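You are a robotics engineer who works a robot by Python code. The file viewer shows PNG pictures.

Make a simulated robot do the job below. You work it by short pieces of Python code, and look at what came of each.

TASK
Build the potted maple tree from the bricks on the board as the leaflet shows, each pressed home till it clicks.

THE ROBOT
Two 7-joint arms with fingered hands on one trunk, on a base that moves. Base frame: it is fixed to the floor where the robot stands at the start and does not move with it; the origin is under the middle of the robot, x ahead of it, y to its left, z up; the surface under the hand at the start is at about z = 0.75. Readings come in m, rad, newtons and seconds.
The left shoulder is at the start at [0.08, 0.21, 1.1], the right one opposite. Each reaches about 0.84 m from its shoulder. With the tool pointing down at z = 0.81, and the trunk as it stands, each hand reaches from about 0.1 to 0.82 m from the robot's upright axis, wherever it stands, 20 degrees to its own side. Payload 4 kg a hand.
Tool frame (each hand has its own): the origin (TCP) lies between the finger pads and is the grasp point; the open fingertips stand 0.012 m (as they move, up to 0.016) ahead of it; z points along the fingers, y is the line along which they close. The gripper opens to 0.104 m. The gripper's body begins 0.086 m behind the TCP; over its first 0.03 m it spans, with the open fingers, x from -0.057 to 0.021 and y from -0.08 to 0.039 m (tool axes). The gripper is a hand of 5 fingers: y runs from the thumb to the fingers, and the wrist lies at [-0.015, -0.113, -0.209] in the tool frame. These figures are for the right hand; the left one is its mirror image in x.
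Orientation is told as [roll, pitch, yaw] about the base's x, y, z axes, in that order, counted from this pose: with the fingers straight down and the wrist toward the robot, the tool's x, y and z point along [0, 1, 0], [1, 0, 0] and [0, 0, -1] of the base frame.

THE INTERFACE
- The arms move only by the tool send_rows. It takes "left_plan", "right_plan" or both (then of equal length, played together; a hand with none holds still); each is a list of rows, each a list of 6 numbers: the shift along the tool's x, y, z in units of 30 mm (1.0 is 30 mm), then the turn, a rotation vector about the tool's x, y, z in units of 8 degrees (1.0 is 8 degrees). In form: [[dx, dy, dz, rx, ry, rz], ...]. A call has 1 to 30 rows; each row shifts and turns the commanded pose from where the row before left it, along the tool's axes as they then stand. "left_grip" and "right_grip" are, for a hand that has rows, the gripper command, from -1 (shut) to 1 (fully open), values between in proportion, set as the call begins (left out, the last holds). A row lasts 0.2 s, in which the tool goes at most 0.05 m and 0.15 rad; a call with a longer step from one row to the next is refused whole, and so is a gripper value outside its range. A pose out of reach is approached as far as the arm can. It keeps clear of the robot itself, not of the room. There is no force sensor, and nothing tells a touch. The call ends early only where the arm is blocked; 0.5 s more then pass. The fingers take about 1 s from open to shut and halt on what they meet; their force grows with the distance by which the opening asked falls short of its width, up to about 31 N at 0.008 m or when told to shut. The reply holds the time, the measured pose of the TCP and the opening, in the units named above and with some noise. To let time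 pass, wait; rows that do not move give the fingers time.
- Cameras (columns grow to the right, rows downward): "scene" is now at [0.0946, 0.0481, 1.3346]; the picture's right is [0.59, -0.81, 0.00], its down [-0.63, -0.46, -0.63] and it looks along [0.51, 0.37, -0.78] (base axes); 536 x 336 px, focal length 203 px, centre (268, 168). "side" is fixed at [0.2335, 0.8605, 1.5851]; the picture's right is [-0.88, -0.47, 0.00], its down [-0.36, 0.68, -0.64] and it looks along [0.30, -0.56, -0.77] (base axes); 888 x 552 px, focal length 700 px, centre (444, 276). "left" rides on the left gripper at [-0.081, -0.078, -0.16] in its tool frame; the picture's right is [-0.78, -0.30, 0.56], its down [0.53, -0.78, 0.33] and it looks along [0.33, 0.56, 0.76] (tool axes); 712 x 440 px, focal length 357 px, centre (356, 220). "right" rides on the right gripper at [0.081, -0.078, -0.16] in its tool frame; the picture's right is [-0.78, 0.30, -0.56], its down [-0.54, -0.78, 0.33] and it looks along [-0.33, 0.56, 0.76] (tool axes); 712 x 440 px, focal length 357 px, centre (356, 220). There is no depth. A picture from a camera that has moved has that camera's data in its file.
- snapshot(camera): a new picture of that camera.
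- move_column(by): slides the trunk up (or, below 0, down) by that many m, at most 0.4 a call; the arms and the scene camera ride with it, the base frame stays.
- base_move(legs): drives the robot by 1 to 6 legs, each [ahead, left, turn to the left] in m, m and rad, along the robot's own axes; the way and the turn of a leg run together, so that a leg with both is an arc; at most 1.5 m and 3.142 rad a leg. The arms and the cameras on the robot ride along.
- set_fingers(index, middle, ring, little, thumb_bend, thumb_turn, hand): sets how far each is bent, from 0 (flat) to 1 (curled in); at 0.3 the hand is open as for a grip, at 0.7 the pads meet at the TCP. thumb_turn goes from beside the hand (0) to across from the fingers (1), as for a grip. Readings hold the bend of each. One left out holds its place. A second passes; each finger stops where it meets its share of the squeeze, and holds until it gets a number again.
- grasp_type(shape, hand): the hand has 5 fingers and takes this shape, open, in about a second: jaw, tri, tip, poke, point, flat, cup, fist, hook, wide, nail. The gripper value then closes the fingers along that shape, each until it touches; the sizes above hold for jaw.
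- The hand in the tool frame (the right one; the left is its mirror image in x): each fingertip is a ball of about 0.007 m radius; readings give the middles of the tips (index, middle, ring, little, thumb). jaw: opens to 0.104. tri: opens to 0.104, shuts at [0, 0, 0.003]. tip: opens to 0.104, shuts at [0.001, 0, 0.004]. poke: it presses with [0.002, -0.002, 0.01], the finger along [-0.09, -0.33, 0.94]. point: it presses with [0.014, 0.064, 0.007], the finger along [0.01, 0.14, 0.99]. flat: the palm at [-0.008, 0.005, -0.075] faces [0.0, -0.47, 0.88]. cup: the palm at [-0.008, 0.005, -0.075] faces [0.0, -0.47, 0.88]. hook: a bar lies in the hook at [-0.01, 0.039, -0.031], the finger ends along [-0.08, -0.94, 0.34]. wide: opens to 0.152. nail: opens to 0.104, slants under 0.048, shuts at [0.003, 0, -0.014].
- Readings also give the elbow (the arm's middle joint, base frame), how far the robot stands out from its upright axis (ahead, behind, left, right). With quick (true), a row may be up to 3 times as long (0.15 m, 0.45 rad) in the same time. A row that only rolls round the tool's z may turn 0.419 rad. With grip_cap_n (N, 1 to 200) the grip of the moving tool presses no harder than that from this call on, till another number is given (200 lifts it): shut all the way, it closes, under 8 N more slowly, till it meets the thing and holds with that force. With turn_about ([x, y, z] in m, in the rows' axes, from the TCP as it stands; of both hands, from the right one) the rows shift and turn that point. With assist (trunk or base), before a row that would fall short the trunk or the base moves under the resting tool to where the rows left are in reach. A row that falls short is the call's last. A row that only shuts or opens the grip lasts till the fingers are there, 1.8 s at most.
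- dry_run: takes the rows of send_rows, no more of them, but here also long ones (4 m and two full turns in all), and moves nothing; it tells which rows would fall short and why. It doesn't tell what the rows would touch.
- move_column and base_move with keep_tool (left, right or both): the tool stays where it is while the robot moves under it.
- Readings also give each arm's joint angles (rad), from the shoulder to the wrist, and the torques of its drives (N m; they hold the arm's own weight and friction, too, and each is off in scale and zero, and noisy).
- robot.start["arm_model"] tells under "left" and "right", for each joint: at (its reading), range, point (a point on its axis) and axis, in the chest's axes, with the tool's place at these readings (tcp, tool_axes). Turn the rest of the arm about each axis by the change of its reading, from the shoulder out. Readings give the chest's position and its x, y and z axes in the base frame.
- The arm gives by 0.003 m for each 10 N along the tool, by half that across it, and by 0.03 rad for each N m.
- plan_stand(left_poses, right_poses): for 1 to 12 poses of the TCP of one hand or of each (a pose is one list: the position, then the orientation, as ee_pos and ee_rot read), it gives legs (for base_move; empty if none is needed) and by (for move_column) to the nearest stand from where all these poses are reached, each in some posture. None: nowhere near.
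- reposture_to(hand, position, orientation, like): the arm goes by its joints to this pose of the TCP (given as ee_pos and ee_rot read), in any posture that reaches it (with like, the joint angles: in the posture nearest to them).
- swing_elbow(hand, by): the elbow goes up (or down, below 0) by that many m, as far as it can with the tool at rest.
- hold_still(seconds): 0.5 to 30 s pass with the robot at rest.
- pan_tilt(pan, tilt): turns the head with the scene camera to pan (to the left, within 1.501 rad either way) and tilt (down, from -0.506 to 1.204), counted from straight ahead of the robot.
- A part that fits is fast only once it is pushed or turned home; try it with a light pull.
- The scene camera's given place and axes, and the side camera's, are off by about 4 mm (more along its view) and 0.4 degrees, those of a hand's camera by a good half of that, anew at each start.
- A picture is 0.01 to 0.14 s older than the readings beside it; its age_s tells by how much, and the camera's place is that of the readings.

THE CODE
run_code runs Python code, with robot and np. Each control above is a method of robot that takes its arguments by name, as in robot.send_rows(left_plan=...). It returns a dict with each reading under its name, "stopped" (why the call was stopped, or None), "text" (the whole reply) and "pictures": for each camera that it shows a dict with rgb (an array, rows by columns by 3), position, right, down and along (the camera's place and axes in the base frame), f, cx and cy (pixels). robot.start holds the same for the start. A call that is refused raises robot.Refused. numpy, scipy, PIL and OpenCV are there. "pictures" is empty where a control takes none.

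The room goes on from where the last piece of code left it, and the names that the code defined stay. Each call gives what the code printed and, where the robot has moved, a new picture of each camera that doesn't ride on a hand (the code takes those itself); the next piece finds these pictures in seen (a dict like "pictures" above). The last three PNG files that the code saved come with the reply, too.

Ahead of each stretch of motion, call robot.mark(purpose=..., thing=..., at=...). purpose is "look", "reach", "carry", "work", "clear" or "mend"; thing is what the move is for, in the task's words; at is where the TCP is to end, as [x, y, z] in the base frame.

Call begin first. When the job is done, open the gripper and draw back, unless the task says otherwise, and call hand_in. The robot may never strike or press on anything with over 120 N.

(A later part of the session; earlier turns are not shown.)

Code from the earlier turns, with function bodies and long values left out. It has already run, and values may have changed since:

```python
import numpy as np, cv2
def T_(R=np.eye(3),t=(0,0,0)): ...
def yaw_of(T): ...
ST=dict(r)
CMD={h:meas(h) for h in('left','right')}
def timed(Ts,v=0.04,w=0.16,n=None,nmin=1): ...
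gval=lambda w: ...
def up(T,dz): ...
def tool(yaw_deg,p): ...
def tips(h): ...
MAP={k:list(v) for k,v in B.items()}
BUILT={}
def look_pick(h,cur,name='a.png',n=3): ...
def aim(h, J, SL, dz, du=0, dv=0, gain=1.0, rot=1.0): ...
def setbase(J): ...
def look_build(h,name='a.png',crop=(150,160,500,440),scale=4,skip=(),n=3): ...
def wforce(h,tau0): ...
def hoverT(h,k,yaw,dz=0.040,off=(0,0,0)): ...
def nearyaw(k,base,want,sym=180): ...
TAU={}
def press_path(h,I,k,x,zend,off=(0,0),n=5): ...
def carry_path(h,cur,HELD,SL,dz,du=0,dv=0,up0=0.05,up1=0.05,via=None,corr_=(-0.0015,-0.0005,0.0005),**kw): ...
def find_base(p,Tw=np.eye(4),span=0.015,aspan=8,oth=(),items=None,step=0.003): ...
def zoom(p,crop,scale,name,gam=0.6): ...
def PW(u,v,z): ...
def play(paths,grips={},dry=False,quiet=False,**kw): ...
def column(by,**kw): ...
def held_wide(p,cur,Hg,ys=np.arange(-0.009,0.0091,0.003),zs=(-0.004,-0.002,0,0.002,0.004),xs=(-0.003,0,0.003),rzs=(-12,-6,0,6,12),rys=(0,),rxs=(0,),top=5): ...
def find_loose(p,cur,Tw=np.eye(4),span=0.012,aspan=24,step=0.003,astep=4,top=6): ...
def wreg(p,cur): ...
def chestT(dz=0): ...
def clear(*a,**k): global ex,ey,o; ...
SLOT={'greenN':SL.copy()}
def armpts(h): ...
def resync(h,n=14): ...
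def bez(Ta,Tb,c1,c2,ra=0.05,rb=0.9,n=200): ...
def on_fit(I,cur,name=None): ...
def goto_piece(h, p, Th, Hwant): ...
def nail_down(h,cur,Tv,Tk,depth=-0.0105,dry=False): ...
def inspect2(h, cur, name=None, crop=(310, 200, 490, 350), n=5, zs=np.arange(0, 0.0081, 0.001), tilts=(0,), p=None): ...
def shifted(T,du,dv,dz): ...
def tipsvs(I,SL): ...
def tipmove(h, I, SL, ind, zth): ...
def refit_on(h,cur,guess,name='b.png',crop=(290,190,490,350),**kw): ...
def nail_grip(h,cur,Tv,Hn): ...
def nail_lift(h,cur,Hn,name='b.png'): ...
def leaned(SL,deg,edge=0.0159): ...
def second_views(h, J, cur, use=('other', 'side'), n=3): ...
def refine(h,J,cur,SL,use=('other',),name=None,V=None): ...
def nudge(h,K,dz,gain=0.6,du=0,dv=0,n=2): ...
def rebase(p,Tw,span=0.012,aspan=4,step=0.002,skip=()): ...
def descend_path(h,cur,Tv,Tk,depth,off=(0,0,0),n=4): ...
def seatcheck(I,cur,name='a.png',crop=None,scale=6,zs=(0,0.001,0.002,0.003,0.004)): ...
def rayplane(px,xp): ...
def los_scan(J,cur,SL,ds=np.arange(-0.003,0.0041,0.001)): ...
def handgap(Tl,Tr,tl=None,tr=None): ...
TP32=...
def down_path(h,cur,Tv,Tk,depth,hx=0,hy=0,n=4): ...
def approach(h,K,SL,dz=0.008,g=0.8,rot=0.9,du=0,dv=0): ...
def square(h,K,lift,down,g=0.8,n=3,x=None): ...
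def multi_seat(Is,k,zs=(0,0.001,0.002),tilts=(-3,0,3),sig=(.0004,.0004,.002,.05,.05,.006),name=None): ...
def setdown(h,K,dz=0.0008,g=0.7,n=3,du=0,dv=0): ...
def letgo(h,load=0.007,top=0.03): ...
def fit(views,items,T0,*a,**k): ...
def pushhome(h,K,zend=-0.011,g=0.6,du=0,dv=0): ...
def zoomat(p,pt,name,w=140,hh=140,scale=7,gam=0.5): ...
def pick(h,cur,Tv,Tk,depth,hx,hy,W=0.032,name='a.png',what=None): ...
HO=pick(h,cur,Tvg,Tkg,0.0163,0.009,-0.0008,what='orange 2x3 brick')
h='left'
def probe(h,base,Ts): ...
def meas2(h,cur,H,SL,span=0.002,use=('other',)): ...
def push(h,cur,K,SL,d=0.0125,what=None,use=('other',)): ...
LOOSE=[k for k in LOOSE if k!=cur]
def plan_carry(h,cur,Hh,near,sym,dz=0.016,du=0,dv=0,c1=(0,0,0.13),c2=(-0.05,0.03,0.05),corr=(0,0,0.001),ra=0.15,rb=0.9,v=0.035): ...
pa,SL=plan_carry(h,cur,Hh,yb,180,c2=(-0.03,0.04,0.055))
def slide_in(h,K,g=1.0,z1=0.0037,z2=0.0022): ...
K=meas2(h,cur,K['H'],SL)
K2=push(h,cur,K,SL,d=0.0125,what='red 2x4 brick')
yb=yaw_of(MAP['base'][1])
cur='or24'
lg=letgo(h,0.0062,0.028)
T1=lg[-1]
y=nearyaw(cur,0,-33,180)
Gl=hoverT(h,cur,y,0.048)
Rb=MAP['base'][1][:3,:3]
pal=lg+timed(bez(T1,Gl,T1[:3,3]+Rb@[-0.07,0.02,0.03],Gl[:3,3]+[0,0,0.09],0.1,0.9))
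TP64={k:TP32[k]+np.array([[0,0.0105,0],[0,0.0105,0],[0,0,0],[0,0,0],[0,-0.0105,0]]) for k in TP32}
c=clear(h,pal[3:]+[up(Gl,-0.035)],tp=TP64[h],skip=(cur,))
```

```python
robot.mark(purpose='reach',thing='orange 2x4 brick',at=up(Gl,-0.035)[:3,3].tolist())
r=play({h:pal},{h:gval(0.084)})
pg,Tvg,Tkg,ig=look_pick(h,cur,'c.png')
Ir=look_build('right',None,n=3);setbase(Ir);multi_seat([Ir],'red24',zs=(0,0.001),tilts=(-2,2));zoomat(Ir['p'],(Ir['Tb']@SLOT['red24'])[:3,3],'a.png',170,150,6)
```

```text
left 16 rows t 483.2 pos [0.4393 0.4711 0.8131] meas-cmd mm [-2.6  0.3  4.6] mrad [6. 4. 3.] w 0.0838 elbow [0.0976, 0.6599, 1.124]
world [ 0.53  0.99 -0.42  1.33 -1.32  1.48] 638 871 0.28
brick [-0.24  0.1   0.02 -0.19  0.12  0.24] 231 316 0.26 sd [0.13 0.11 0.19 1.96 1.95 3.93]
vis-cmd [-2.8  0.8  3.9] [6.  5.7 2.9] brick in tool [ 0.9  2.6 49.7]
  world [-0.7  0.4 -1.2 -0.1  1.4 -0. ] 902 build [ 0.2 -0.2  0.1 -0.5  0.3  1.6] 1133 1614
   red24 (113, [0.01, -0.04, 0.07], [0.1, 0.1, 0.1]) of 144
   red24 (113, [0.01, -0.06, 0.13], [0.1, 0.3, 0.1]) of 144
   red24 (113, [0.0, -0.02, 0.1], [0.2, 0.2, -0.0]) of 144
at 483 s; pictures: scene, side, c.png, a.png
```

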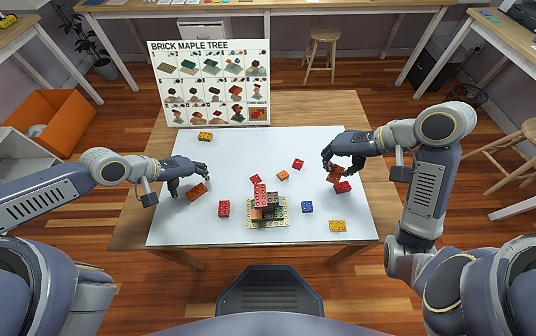

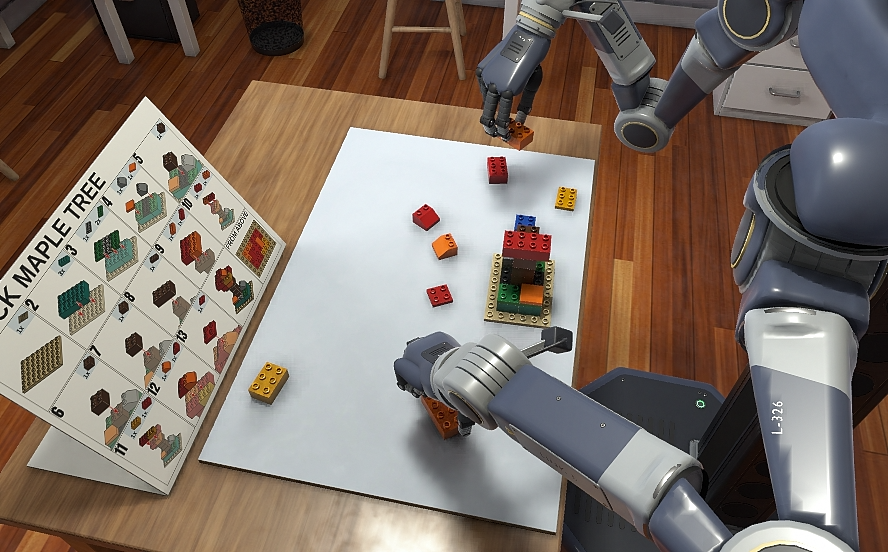

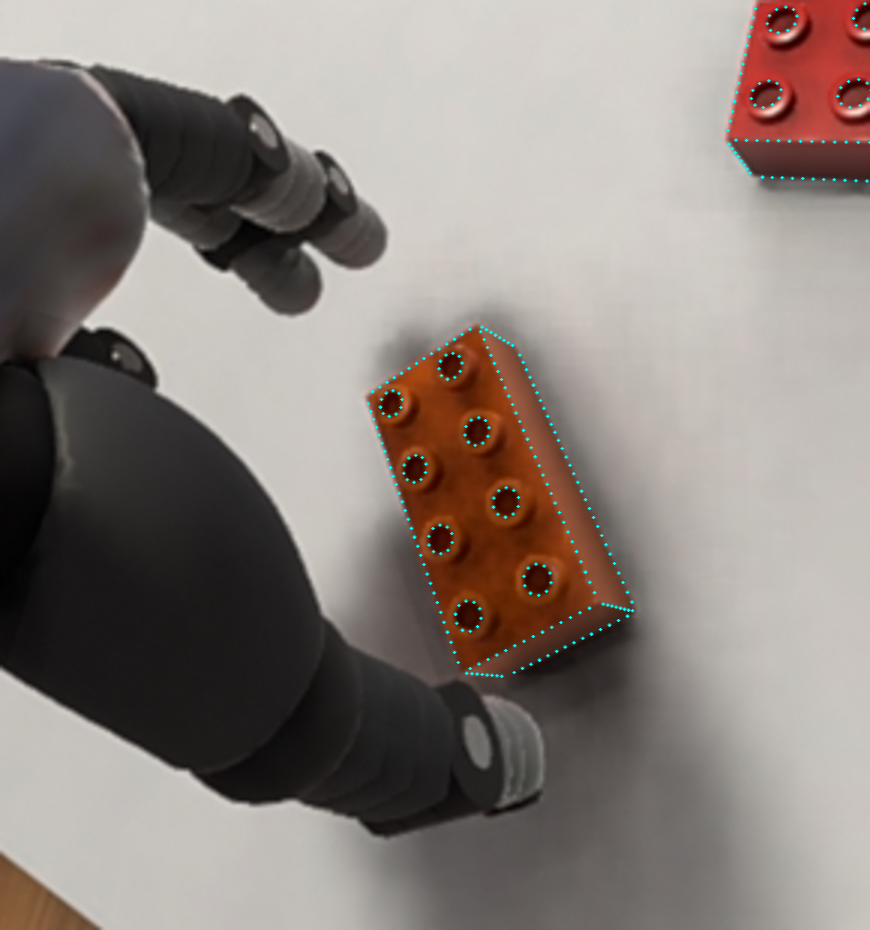

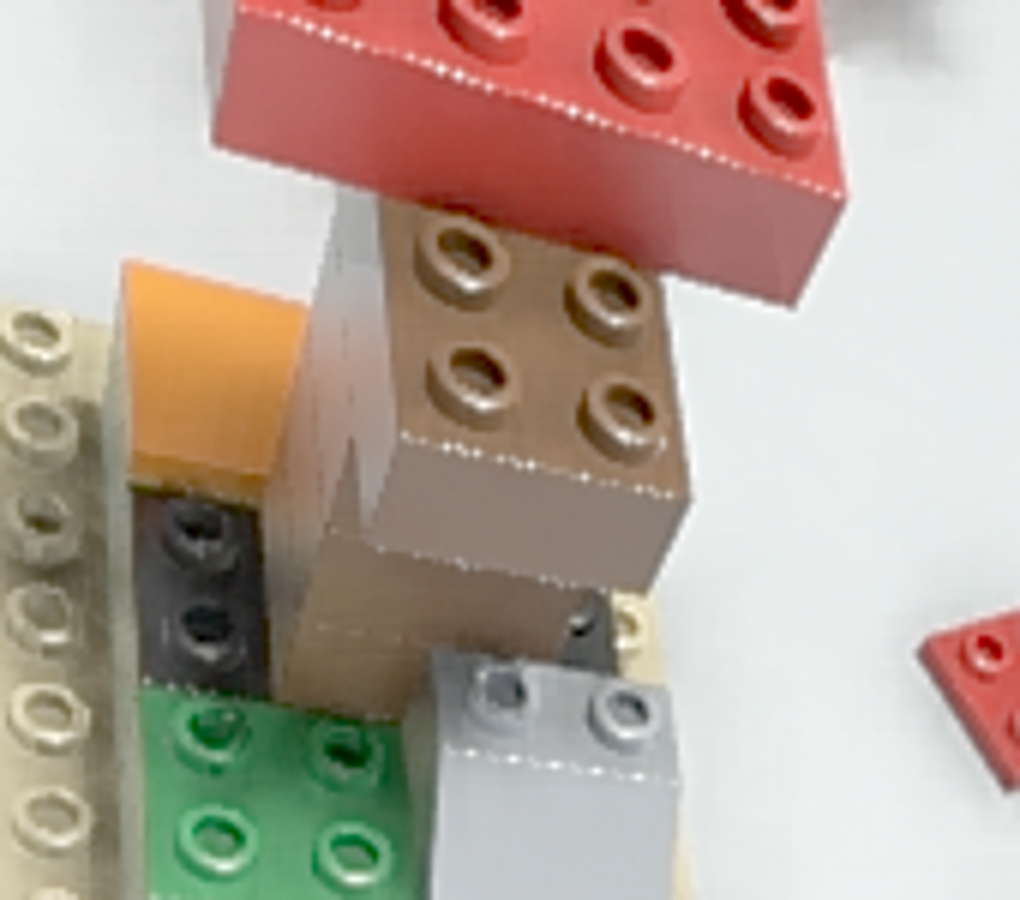

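```python
Hh=pick(h,cur,Tvg,Tkg,0.0136,0.0008,-0.0008,W=0.0635,what='orange 2x4 brick')
LOOSE=[k for k in LOOSE if k!=cur]
pa,SL=plan_carry(h,cur,Hh,yb+90,180,dz=0.032,du=0.005,c1=(0.0,0,0.16),c2=(-0.05,0,0.045),ra=0.2,rb=0.9)
```

```text
[(63.6, 'red23N', 3.0), (115.1, 'redpl', 3.0), (118.0, 'base', 3.0), (138.8, 'greenN', 2.0)]
left 4 rows t 484.3 pos [0.4441 0.4716 0.774 ] meas-cmd mm [-0.4  2.3  1.6] mrad [ 5. -1. -3.] w 0.0838 elbow [0.1, 0.6594, 1.0951]
left 2 rows t 485.8 pos [0.4441 0.4714 0.7741] meas-cmd mm [-0.4  2.1  1.7] mrad [ 4.  1. -2.] w 0.06 elbow [0.1, 0.6594, 1.0951]
 w 0.06 tips [[-9.4, 36.7, 3.8], [9.6, 37.0, 3.9], [0.3, -37.0, 2.8]] F tool [-0.2  1.4 -0.3]
 in tool [-0.6  0.6 12.8] over board -0.7 tilt [ 0.6 -0.9] 180 270 tcp over board 12.1
left 4 rows t 487.3 pos [0.4428 0.4706 0.7909] meas-cmd mm [-1.7  1.3  0.5] mrad [ 6. -0. -2.] w 0.0558 elbow [0.0924, 0.6619, 1.1063]
 w 0.0558 tips [[-9.4, 36.0, 3.7], [9.5, 35.3, 3.9], [0.3, -37.0, 2.8]] F tool [ 0.1 -0.2 -0.4]
 in tool [-1.  -0.4 11.7] over board 17.5 tilt [ 0.1 -1.7] 188 266 tcp over board 29.2
15 yaw 19.3 [(9.4, 'red24', 14.0), (26.7, 'brown24', 14.0), (45.9, 'brownF', 14.0), (62.0, 'red23N', 0.25)] (36, 14, [-85.0, -85.0, -168.0, 32.0], [85.0, -85.0, -168.0, 32.0])
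16 rows every row is in reach
left fingertips at the last pose, as now bent (base frame): [[0.481, 0.218, 0.867], [0.475, 0.235, 0.867], [0.433, 0.235, 0.937], [0.428, 0.245, 0.942], [0.409, 0.202, 0.868]]
at 487 s; pictures: scene, side, a.png
```

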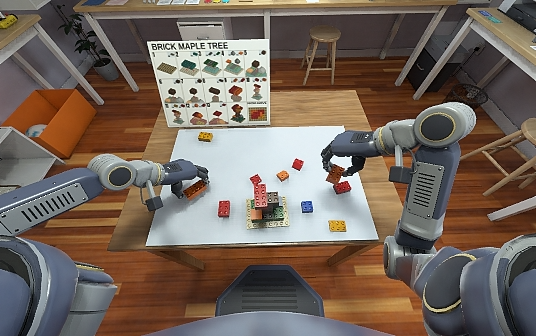

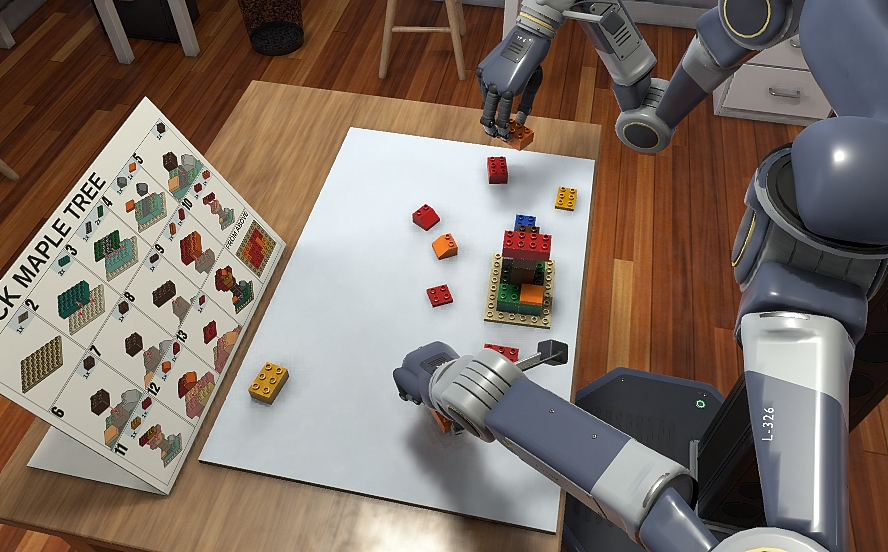

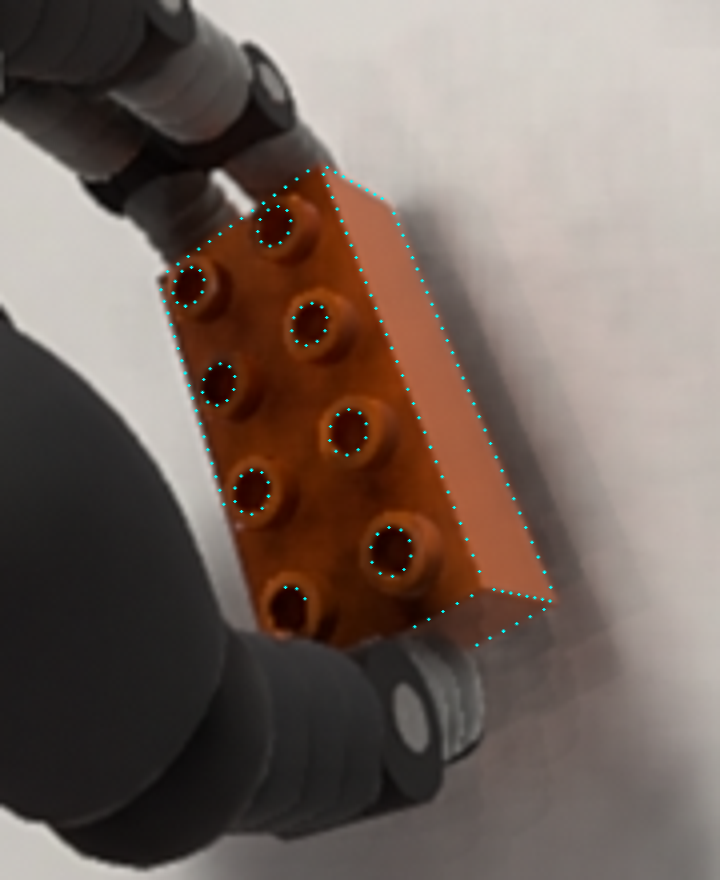

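```python
robot.mark(purpose='carry',thing='orange 2x4 brick',at=pa[-1][:3,3].tolist())
r=play({h:pa});K=meas2(h,cur,Hh,SL,span=0.004)
if abs(K['x'][0]-0.005)<0.004 and abs(K['x'][1])<0.005:
    G=aim(h,K,SL,0.0062,du=0.0022,dv=0,rot=0.9);G1=aim(h,K,SL,0.024,du=0.004,dv=0,rot=0.9)
    r=play({h:[G1,T_(G[:3,:3],G1[:3,3]*0.45+G[:3,3]*0.55),T_(G[:3,:3],G1[:3,3]*0.12+G[:3,3]*0.88),G]});TAU[h]=ST[h+'_joint torques'];K=meas2(h,cur,K['H'],SL)
zoomat(K['p'],(K['Tb']@SL)[:3,3],'a.png',170,150,6)
```

```text
left 15 rows t 491.5 pos [0.4427 0.215  0.9141] meas-cmd mm [-1.7  0.7 -0.1] mrad [ 7.  1. -4.] w 0.0541 elbow [0.4238, 0.4554, 1.2059]
  world [-0.65 -0.72 -0.05  0.74  1.79  2.08] 549 766 0.27 sd [0.29 0.3  0.44 1.68 2.23 0.67]
  build [-0.24  0.23 -0.39  0.29 -0.54 -1.99] 716 1251 0.28 sd [0.1  0.09 0.33 1.82 1.54 1.49]
  held [ 0.03 -0.59  0.21 -9.25  5.58  0.54] 171 270 0.29 sd [ 0.4   0.33  0.68  7.5  10.84  5.3 ]
  in tool [-1.7 -0.5 11.4] [-0.53  0.32  0.03]
held vs seat (u,v,z mm; deg): [ 4.51 -1.96 30.8 ] [-0.09 -0.24 -0.16]
   other [-0.2  0.   0.2 -0.   1.5 -0.6] 1501 build [ 0.  -0.1  0.2 -0.1  0.   1. ] 892 1282
   [(-3, 214), (-2, 283), (-1, 280), (0, 279), (1, 275), (2, 280), (3, 282), (4, 269)]
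  multi 283 436 sd [0.13 0.15 0.23 6.48 5.62 3.96] in tool [-1.6 -0.3 11.8]
held vs seat (u,v,z mm; deg): [ 4.37 -1.82 30.47] [-0.12  0.01 -0.24]
  =>  [ 4.41 -1.87 30.58] [-0.11 -0.08 -0.22] meas-cmd [-1.7  0.7 -0.1]
left 4 rows t 492.6 pos [0.4444 0.216  0.89  ] meas-cmd mm [-1.  -0.9  0.1] mrad [ 5.  2. -2.] w 0.0541 elbow [0.4275, 0.4566, 1.1935]
  world [ 0.44 -0.45  0.26  1.82  1.37  1.86] 512 696 0.26 sd [0.21 0.23 0.31 1.46 1.74 0.67]
  build [-0.27  0.21 -0.14 -0.34  1.05 -2.85] 714 1202 0.28 sd [0.1  0.09 0.29 1.87 1.75 1.38]
  held [-0.04  0.08  0.19  2.79 -0.13  1.85] 172 269 0.32 sd [ 0.42  0.34  0.72  7.46 10.97  5.57]
  in tool [-1.5 -0.4 11.6] [ 0.16 -0.01  0.11]
held vs seat (u,v,z mm; deg): [2.64 0.63 7.41] [-0.23  0.17  0.39]
   other [-0.4  0.  -0.  -0.1  0.2 -0.6] 1440 build [ 0.  -0.1  0.1 -0.1  0.   1.2] 822 1208
   [(-3, 321), (-2, 336), (-1, 343), (0, 341), (1, 340), (2, 332), (3, 324), (4, 322)]
  multi 343 550 sd [0.13 0.14 0.22 5.72 5.8  3.87] in tool [-1.4 -0.3 11.8]
held vs seat (u,v,z mm; deg): [2.57 0.72 7.24] [-0.08  0.4   0.27]
  =>  [2.59 0.69 7.3 ] [-0.13  0.33  0.31] meas-cmd [-1.  -0.9  0.1]
at 493 s; pictures: scene, side, a.png
```

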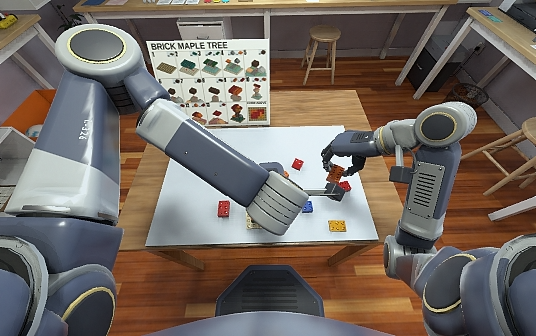

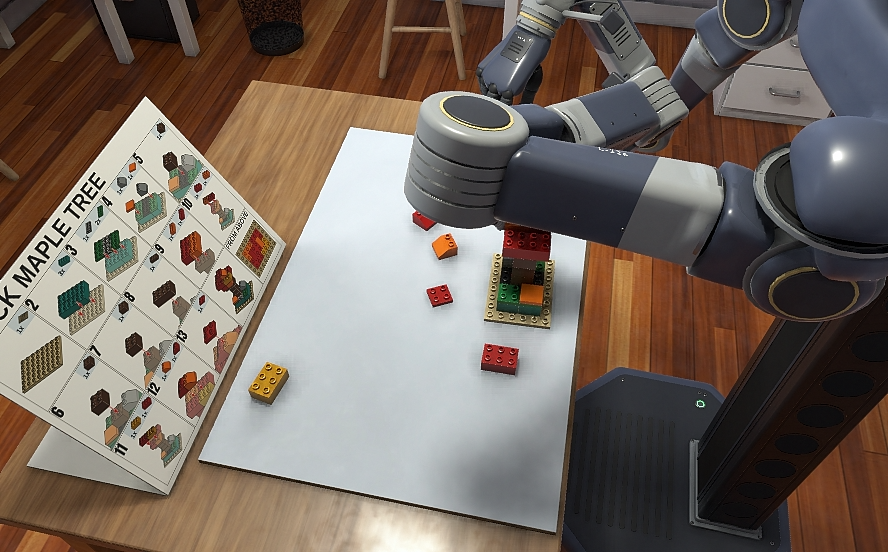

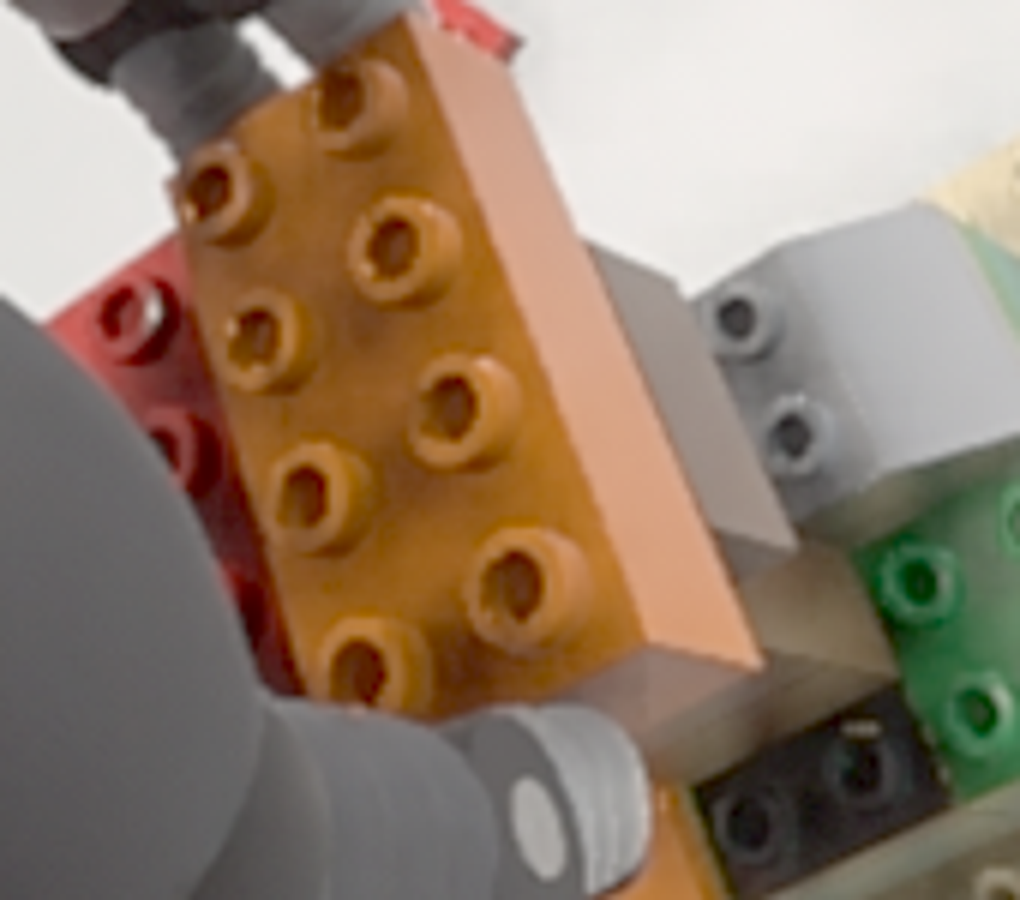

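```python
def slide_in(h,K,g=1.0,z1=0.0037,z2=0.0022):
    x=K['x'];L=np.hypot(x[0],x[1]);f0=max(0.15,1-0.0014/max(L,1e-6));out=[]
    for f,z in ((f0,max(z1+0.0006,min(0.0052,x[2]))if f0>0.2 else z1+0.0006),(f0+(1-f0)*0.35,z1),(f0+(1-f0)*0.7,z1),(1.0,z1-0.0003),(1.0,z2)):
        out.append(setdown(h,K,dz=z,g=g*f)[-1])
    return out
r=play({h:slide_in(h,K,0.98)});print('F',np.round(wforce(h,TAU[h]),1))
K=meas2(h,cur,K['H'],SL);zoomat(K['V'][0],(K['Tb']@SL)[:3,3],'a.png',170,150,6)
```

```text
left 5 rows t 493.8 pos [0.4427 0.2189 0.8877] meas-cmd mm [-1.2 -0.2  2.9] mrad [5. 2. 3.] w 0.0541 elbow [0.4277, 0.4575, 1.1879]
F [ 0.8 -0.5  2.3]
  world [ 0.53 -0.46 -0.95  0.72  1.32  0.77] 502 685 0.26 sd [0.21 0.23 0.33 1.49 1.82 0.7 ]
  build [-0.19  0.18 -0.1  -0.83  0.86 -2.23] 716 1212 0.28 sd [0.09 0.09 0.29 1.9  1.37 1.42]
  held [ -0.22  -0.19   0.4  -21.71  -0.15   1.48] 165 267 0.34 sd [ 0.43  0.35  0.76  7.72 11.31  5.73]
  in tool [-1.8 -0.5 11.4] [-1.24 -0.01  0.08]
held vs seat (u,v,z mm; deg): [0.5  0.02 3.92] [-0.03 -0.88  0.34]
   other [-0.3  0.1 -0.1 -0.2  0.1 -0.7] 1455 build [-0.  -0.   0.1 -0.1  0.   1.2] 835 1207
   [(-3, 327), (-2, 331), (-1, 329), (0, 334), (1, 330), (2, 333), (3, 332), (4, 323)]
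  multi 334 550 sd [0.14 0.15 0.22 5.97 6.05 4.1 ] in tool [-1.7 -0.3 11.7]
held vs seat (u,v,z mm; deg): [0.39 0.22 3.55] [ 0.05 -0.94  0.23]
  =>  [0.42 0.16 3.67] [ 0.03 -0.92  0.27] meas-cmd [-1.2 -0.2  2.9]
at 494 s; pictures: scene, side, a.png
```

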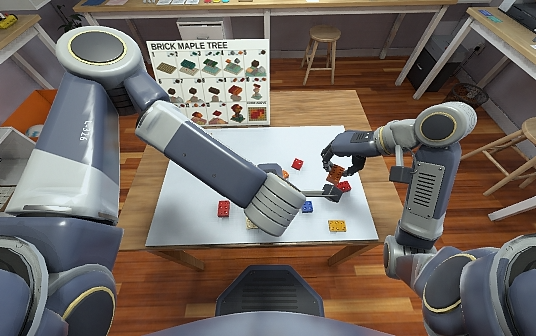

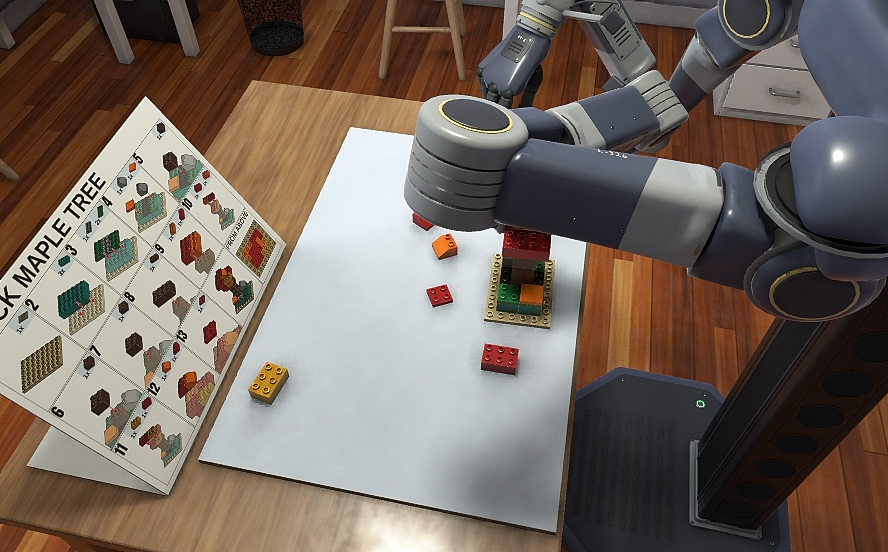

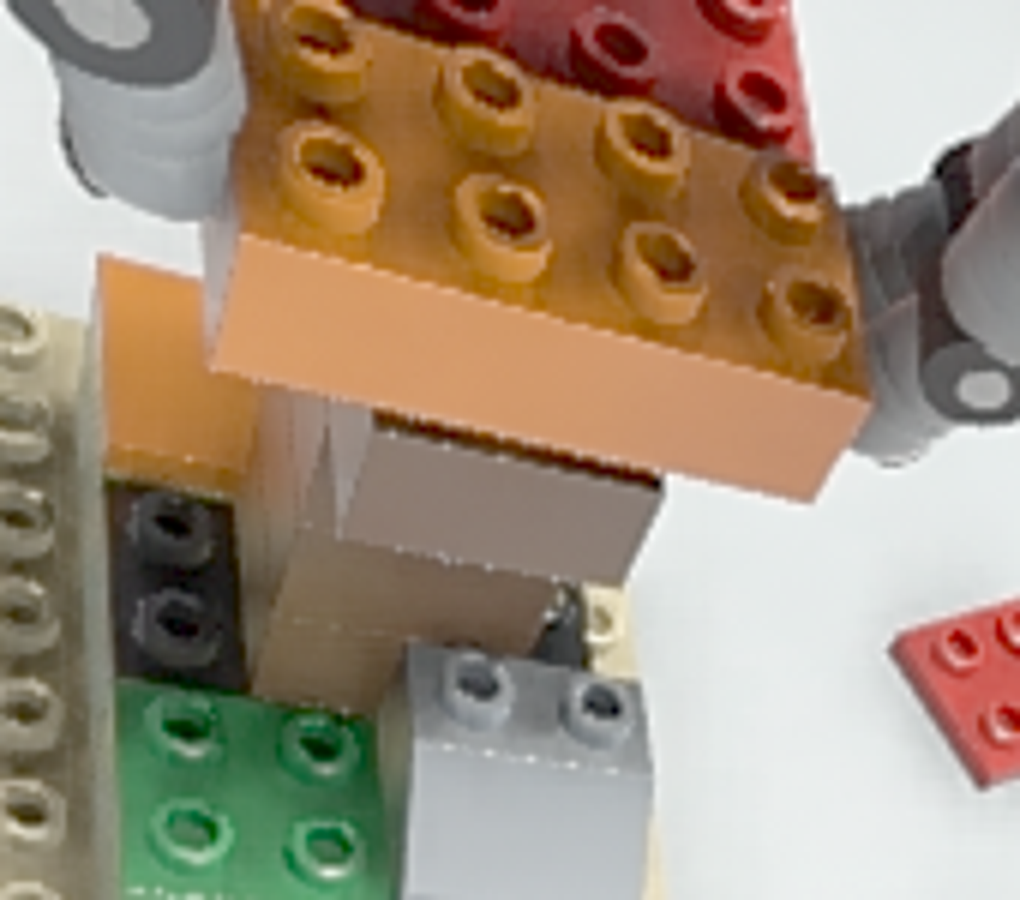

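```python
K2=push(h,cur,K,SL,d=0.0135,what='orange 2x4 brick')
```

```text
left 4 rows t 494.9 pos [0.4439 0.2193 0.8775] meas-cmd mm [0.  0.2 6.2] mrad [ 5. -2.  6.] w 0.0548 elbow [0.427, 0.4551, 1.1853]
F [ 1.4 -0.8 13.6] w 0.0548
  world [-0.48 -1.15  0.24 -1.55 -0.03  1.02] 501 672 0.25 sd [0.18 0.21 0.29 1.42 1.63 0.65]
  build [-0.05  0.06 -0.29 -0.33  2.43 -0.31] 672 1165 0.29 sd [0.09 0.09 0.28 2.03 1.7  1.48]
  held [ -0.31   0.29   1.45   3.51 -12.12  -4.04] 160 256 0.31 sd [ 0.49  0.4   0.8   7.68 11.54  6.35]
  in tool [-1.3 -0.5  6.3] [ 0.2  -0.69 -0.23]
held vs seat (u,v,z mm; deg): [-0.01  0.72 -0.37] [ 0.91 -1.02  0.01]
   other [-0.3  0.   0.  -0.1  0.5 -0.6] 1447 build [-0.   0.   0.1 -0.   0.   1.2] 840 1214
   [(-3, 339), (-2, 338), (-1, 334), (0, 337), (1, 336), (2, 331), (3, 291), (4, 262)]
  multi 339 549 sd [0.14 0.16 0.23 5.9  5.95 4.19] in tool [-1.6 -1.   5.6]
held vs seat (u,v,z mm; deg): [0.33 0.21 0.33] [ 0.36 -0.84  0.25]
  =>  [0.22 0.38 0.09] [ 0.54 -0.9   0.17] meas-cmd [0.  0.2 6.2]
at 495 s; pictures: scene, side, a.png, b.png
```

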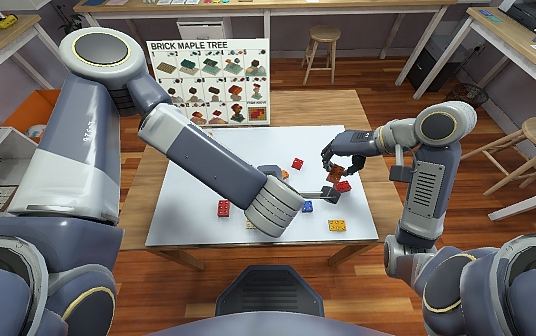

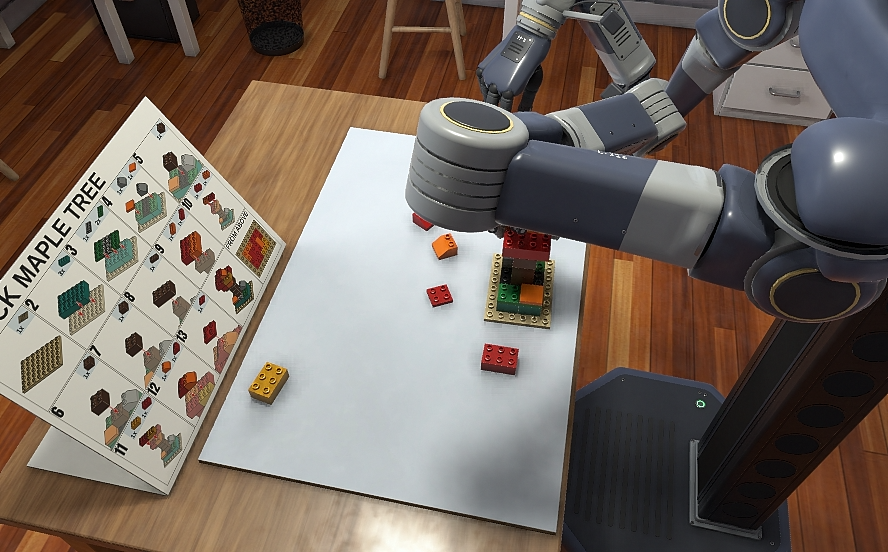

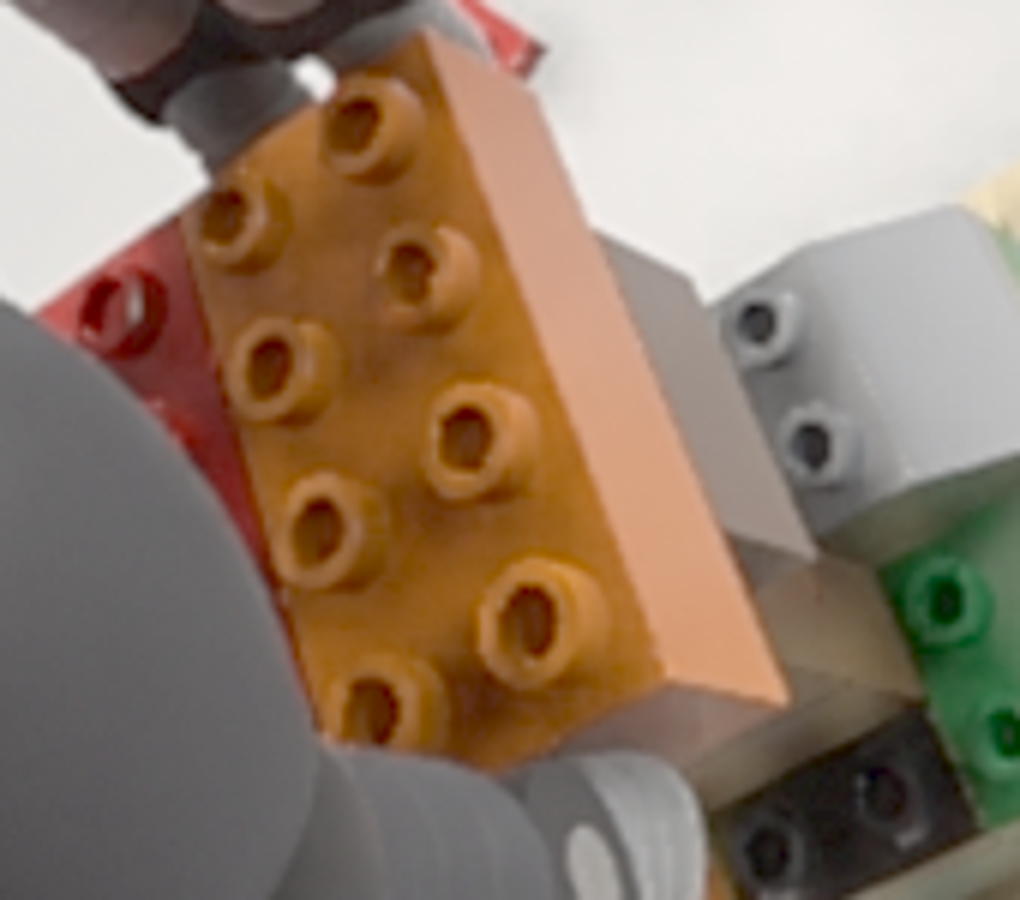

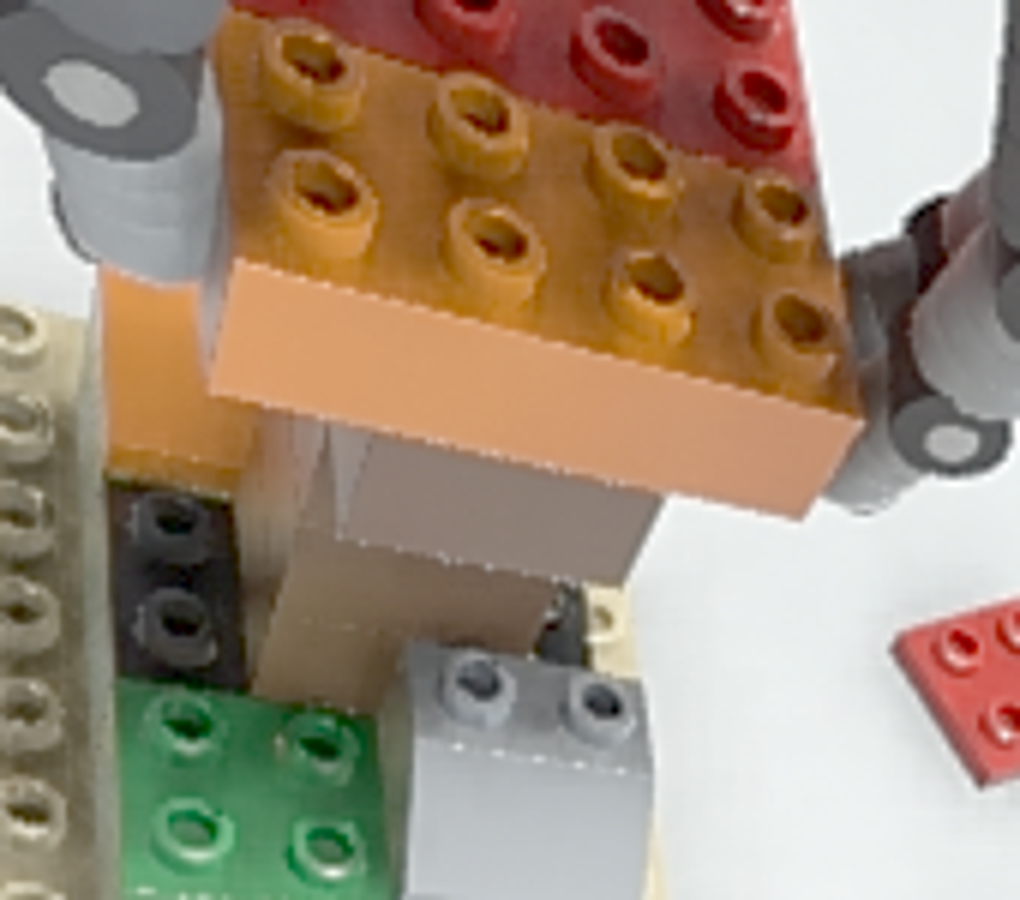

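```python
setbase(K2);BUILT[cur]=SL.copy();yb=yaw_of(MAP['base'][1]);Rb=MAP['base'][1][:3,:3]
cur='red23N';lg=letgo(h,0.0055,0.036);T1=lg[-1]
y=nearyaw(cur,90,-72,180);Gl=hoverT(h,cur,y,0.048);Gl[:3,3]+=Gl[:3,0]*0.0087
pal=timed(bez(T1,Gl,T1[:3,3]+Rb@[-0.13,0.0,0.05],Gl[:3,3]+Rb@[-0.01,0,0.10],0.0,0.8))
c=clear(h,lg[3:]+pal+[up(Gl,-0.032)],tp=TP32[h],skip=(cur,));print(y,len(pal),c,clear(h,lg[4:]+pal[:4],tp=TP64[h]),clear(h,pal+[up(Gl,-0.032)],tp=TP32[h],skip=(cur,)));d=play({h:lg+pal+[up(Gl,-0.032)]},dry=True)
```

```text
-73.11805971155138 17 [(-0.8, 'or24', 0.0), (3.4, 'red24', 0.0), (17.2, 'base', 19.0), (22.9, 'brown24', 0.0)] [(15.1, 'or24', 0.0), (17.2, 'red24', 0.0), (39.9, 'brown24', 0.0), (55.2, 'brownF', 0.0)] [(12.9, 'or24', 0.0), (13.3, 'red24', 0.0), (17.2, 'base', 17.0), (26.6, 'greenN', 17.0)]
23 rows every row is in reach
left fingertips at the last pose, as now bent (base frame): [[0.423, 0.33, 0.772], [0.441, 0.335, 0.772], [0.445, 0.377, 0.841], [0.456, 0.381, 0.846], [0.411, 0.401, 0.773]]
at 495 s; pictures: scene, side
```

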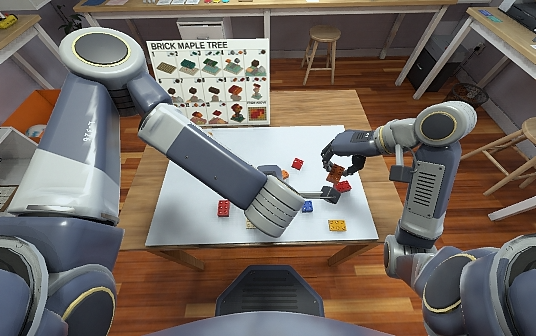

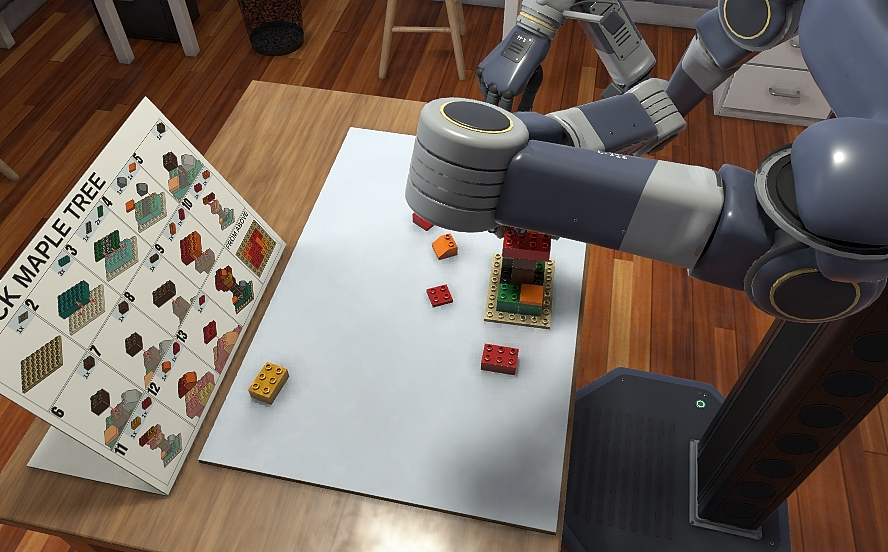

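```python
robot.mark(purpose='clear',thing='orange 2x4 brick',at=T1[:3,3].tolist())
r=play({h:lg},{h:gval(0.082)})
robot.mark(purpose='reach',thing='red 2x3 brick',at=up(Gl,-0.032)[:3,3].tolist())
r=play({h:pal},{h:gval(0.052)})
pg,Tvg,Tkg,ig=look_pick(h,cur,'c.png')
Ir=look_build('right',None,n=4);setbase(Ir);multi_seat([Ir],'or24',zs=(0,0.001),tilts=(-2,2));zoomat(Ir['p'],(Ir['Tb']@SLOT['or24'])[:3,3],'a.png',170,150,6)
```

```text
left 5 rows t 496.4 pos [0.4435 0.2197 0.9142] meas-cmd mm [-0.4  0.6  1.4] mrad [ 3.  3. -3.] w 0.0823 elbow [0.421, 0.4623, 1.2081]
left 17 rows t 500.3 pos [0.4235 0.367  0.811 ] meas-cmd mm [1.4 1.9 4.2] mrad [ 2. -1.  0.] w 0.0512 elbow [0.1745, 0.6614, 1.0848]
world [ 0.25 -0.19 -0.52  0.75  0.67  0.26] 1158 1912 0.33
brick [ 0.06  0.22 -0.02 -0.14 -0.01  4.04] 168 252 0.22 sd [0.13 0.14 0.19 1.98 1.97 6.48]
vis-cmd [0.6 2.6 2.9] [ 2.1  0.1 -0.1] brick in tool [-12.5   1.1  47. ]
  world [ 0.3  0.7 -1.1 -0.2  0.9 -1.3] 905 build [ 0.2 -0.3  0.1 -1.1  0.3  2.9] 1194 1730
   or24 (231, [0.04, 0.12, 0.09], [0.4, 0.2, 0.0]) of 316
   or24 (231, [0.05, 0.11, 0.12], [0.4, 0.2, 0.0]) of 316
   or24 (229, [0.05, 0.09, 0.1], [0.3, 0.2, 0.1]) of 316
at 500 s; pictures: scene, side, c.png, a.png
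```

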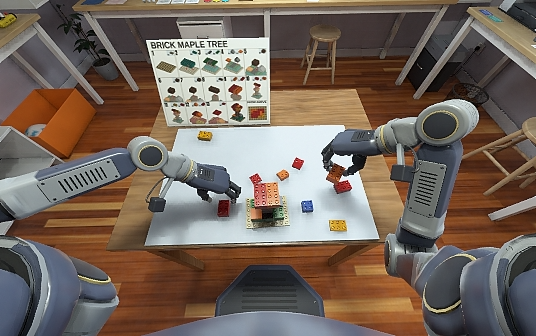

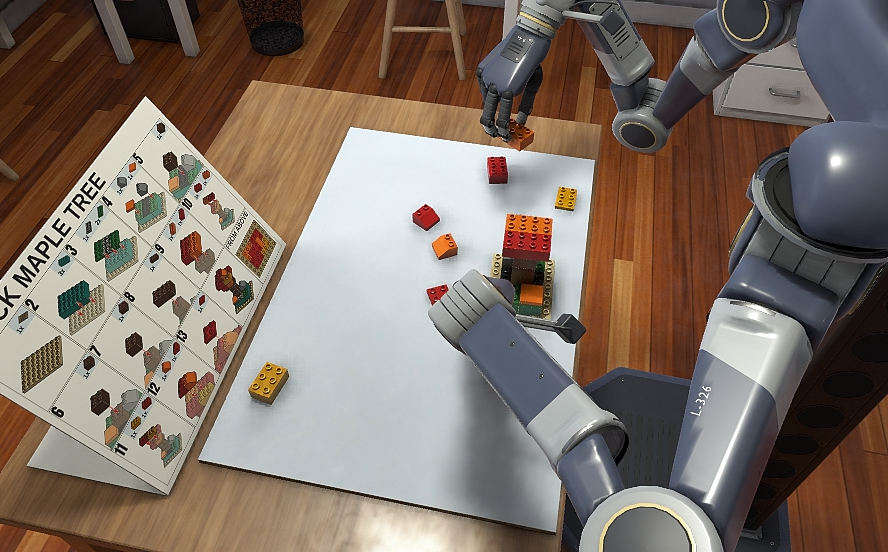

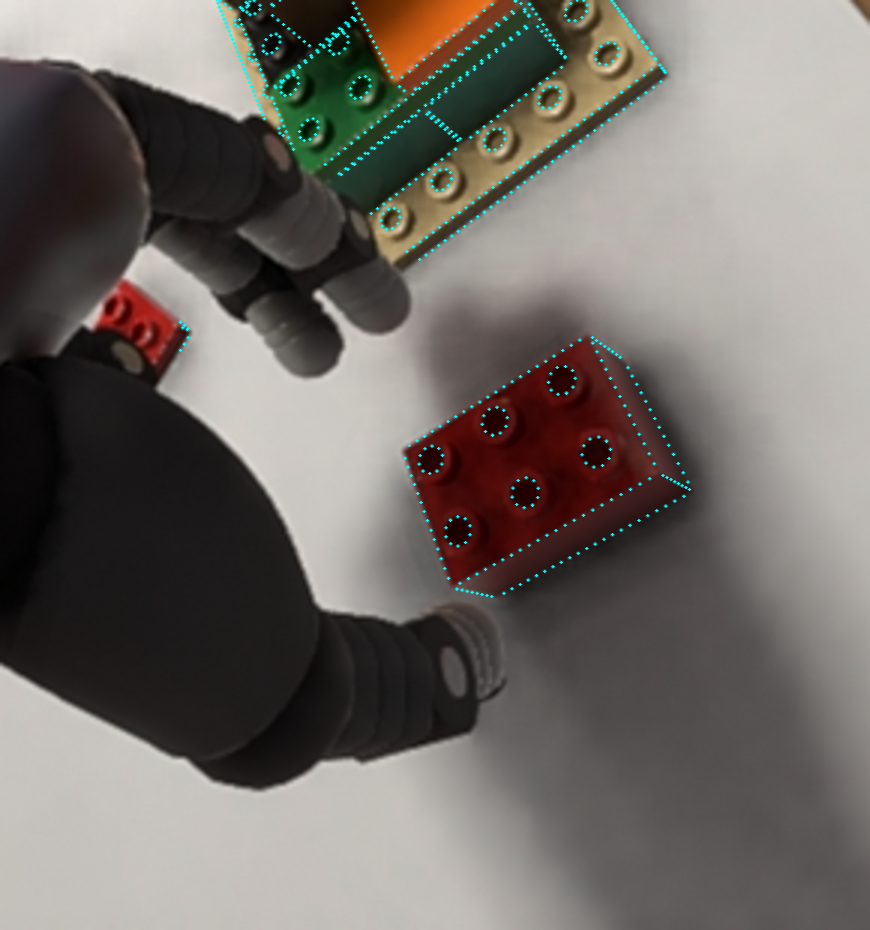

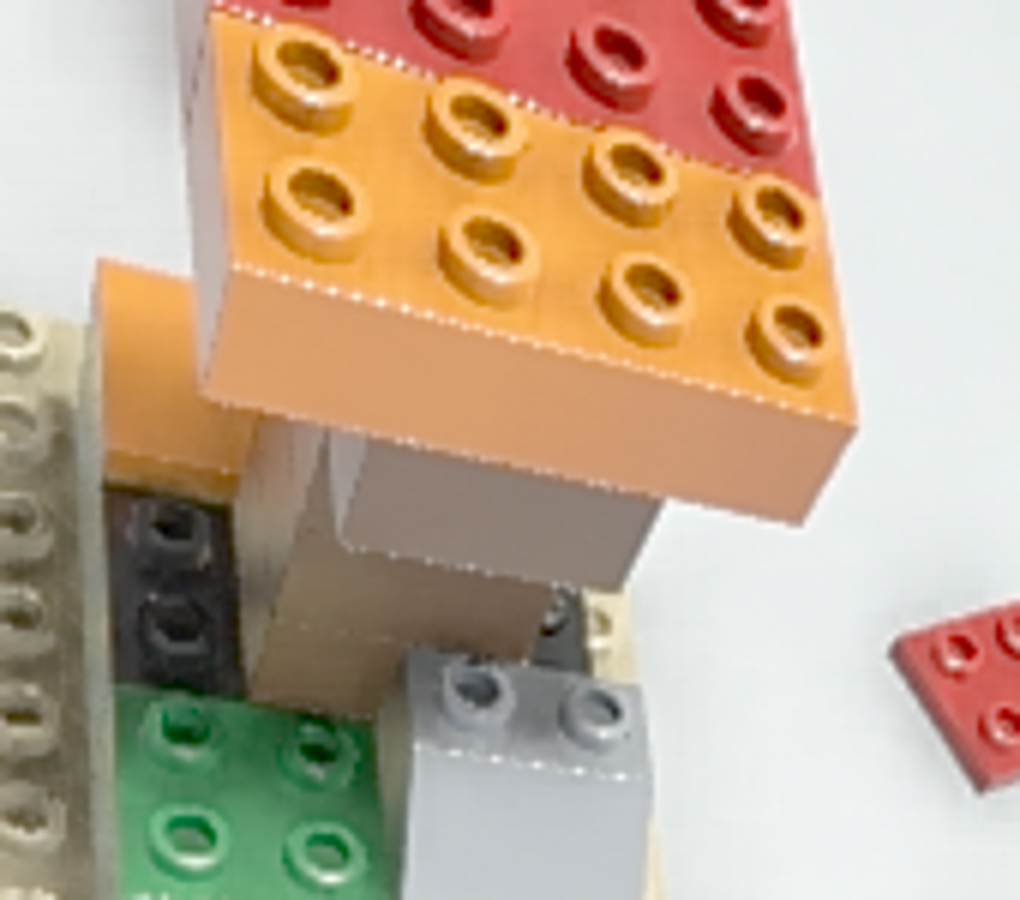

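```python
HN=pick(h,cur,Tvg,Tkg,0.0172,-0.0085,-0.0005,what='red 2x3 brick')
LOOSE=[k for k in LOOSE if k!=cur]
WAITL=tool(yb+90-60,PW(-0.185,0.03,0.18))
pal=timed(bez(CMD['left'],WAITL,CMD['left'][:3,3]+Rb@[-0.02,0,0.05],WAITL[:3,3]+[0,0,-0.04],0.2,1.0),v=0.035)
h='right';cur='or23'
par,SL=plan_carry(h,cur,HO,yb+90,180,dz=0.016,c1=(-0.03,0,0.05),c2=(0.05,0,0.045),corr=(0.001,0,0),ra=0.1,rb=0.9)
n=max(len(par)+1,len(pal));par=[CMD[h]]*(n-len(par))+par;pal=pal+[pal[-1]]*(n-len(pal))
print(clear('left',pal,held=(MAP['red23N'][0],HN),tp=tips('left')),handgap(pal,par));play({'left':pal,'right':par},dry=True)
```

```text
[(20.1, 'base', 3.0), (28.4, 'greenN', 3.0), (28.7, 'tealB2', 3.0), (31.9, 'tile', 3.0)]
left 4 rows t 501.5 pos [0.4189 0.3632 0.779 ] meas-cmd mm [0.2 0.6 2. ] mrad [ 5. -1. -2.] w 0.0512 elbow [0.1762, 0.659, 1.0745]
left 2 rows t 503.8 pos [0.4193 0.3617 0.7775] meas-cmd mm [ 0.6 -0.9  0.5] mrad [ 4. -0. -2.] w 0.0264 elbow [0.1754, 0.6595, 1.0718]
 w 0.0264 tips [[-8.7, 19.9, 4.0], [9.7, 20.8, 4.5], [-0.2, -23.4, 3.0]] F tool [-0.4  0.2  0.7]
 in tool [-7.2 -2.3 14.7] over board 0.8 tilt [ 0.7 -0.3] 130 210 tcp over board 15.5
left 4 rows t 505.3 pos [0.4183 0.3637 0.7963] meas-cmd mm [-0.4  1.1  1.3] mrad [ 5. -1. -2.] w 0.0221 elbow [0.1697, 0.6592, 1.0777]
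 w 0.0221 tips [[-8.7, 19.9, 4.0], [9.3, 19.7, 3.3], [-0.7, -21.1, 2.7]] F tool [0.2 0.3 0.2]
 in tool [-6.6 -0.9 15.5] over board 18.0 tilt [ 0.1 -1. ] 138 206 tcp over board 33.5
13 yaw 19.3 [(11.7, 'or24', 12.0), (11.7, 'red24', 12.0), (30.9, 'brown24', 12.0), (50.1, 'brownF', 12.0)] (61, 12, [-0.0, 15.0, -90.0, 27.0], [10.0, 19.0, 4.0, 7.0])
14 rows every row is in reach
right fingertips at the last pose, as now bent (base frame): [[0.464, 0.268, 0.89], [0.47, 0.25, 0.89], [0.452, 0.227, 0.959], [0.456, 0.216, 0.964], [0.428, 0.245, 0.891]]
[(47.0, 'greenN', 0.0), (48.5, 'base', 0.0), (49.4, 'tile', 0.0), (49.8, 'tealB2', 0.0)] (56, 13, [-85.0, -85.0, -168.0, 32.0], [85.0, -85.0, -168.0, 32.0])
14 rows every row is in reach
left fingertips at the last pose, as now bent (base frame): [[0.413, 0.398, 0.94], [0.424, 0.411, 0.94], [0.417, 0.439, 1.009], [0.424, 0.449, 1.014], [0.388, 0.431, 0.941]]
right fingertips at the last pose, as now bent (base frame): [[0.464, 0.268, 0.918], [0.47, 0.25, 0.918], [0.452, 0.227, 0.987], [0.456, 0.216, 0.992], [0.428, 0.245, 0.919]]
at 505 s; pictures: scene, side, a.png
```

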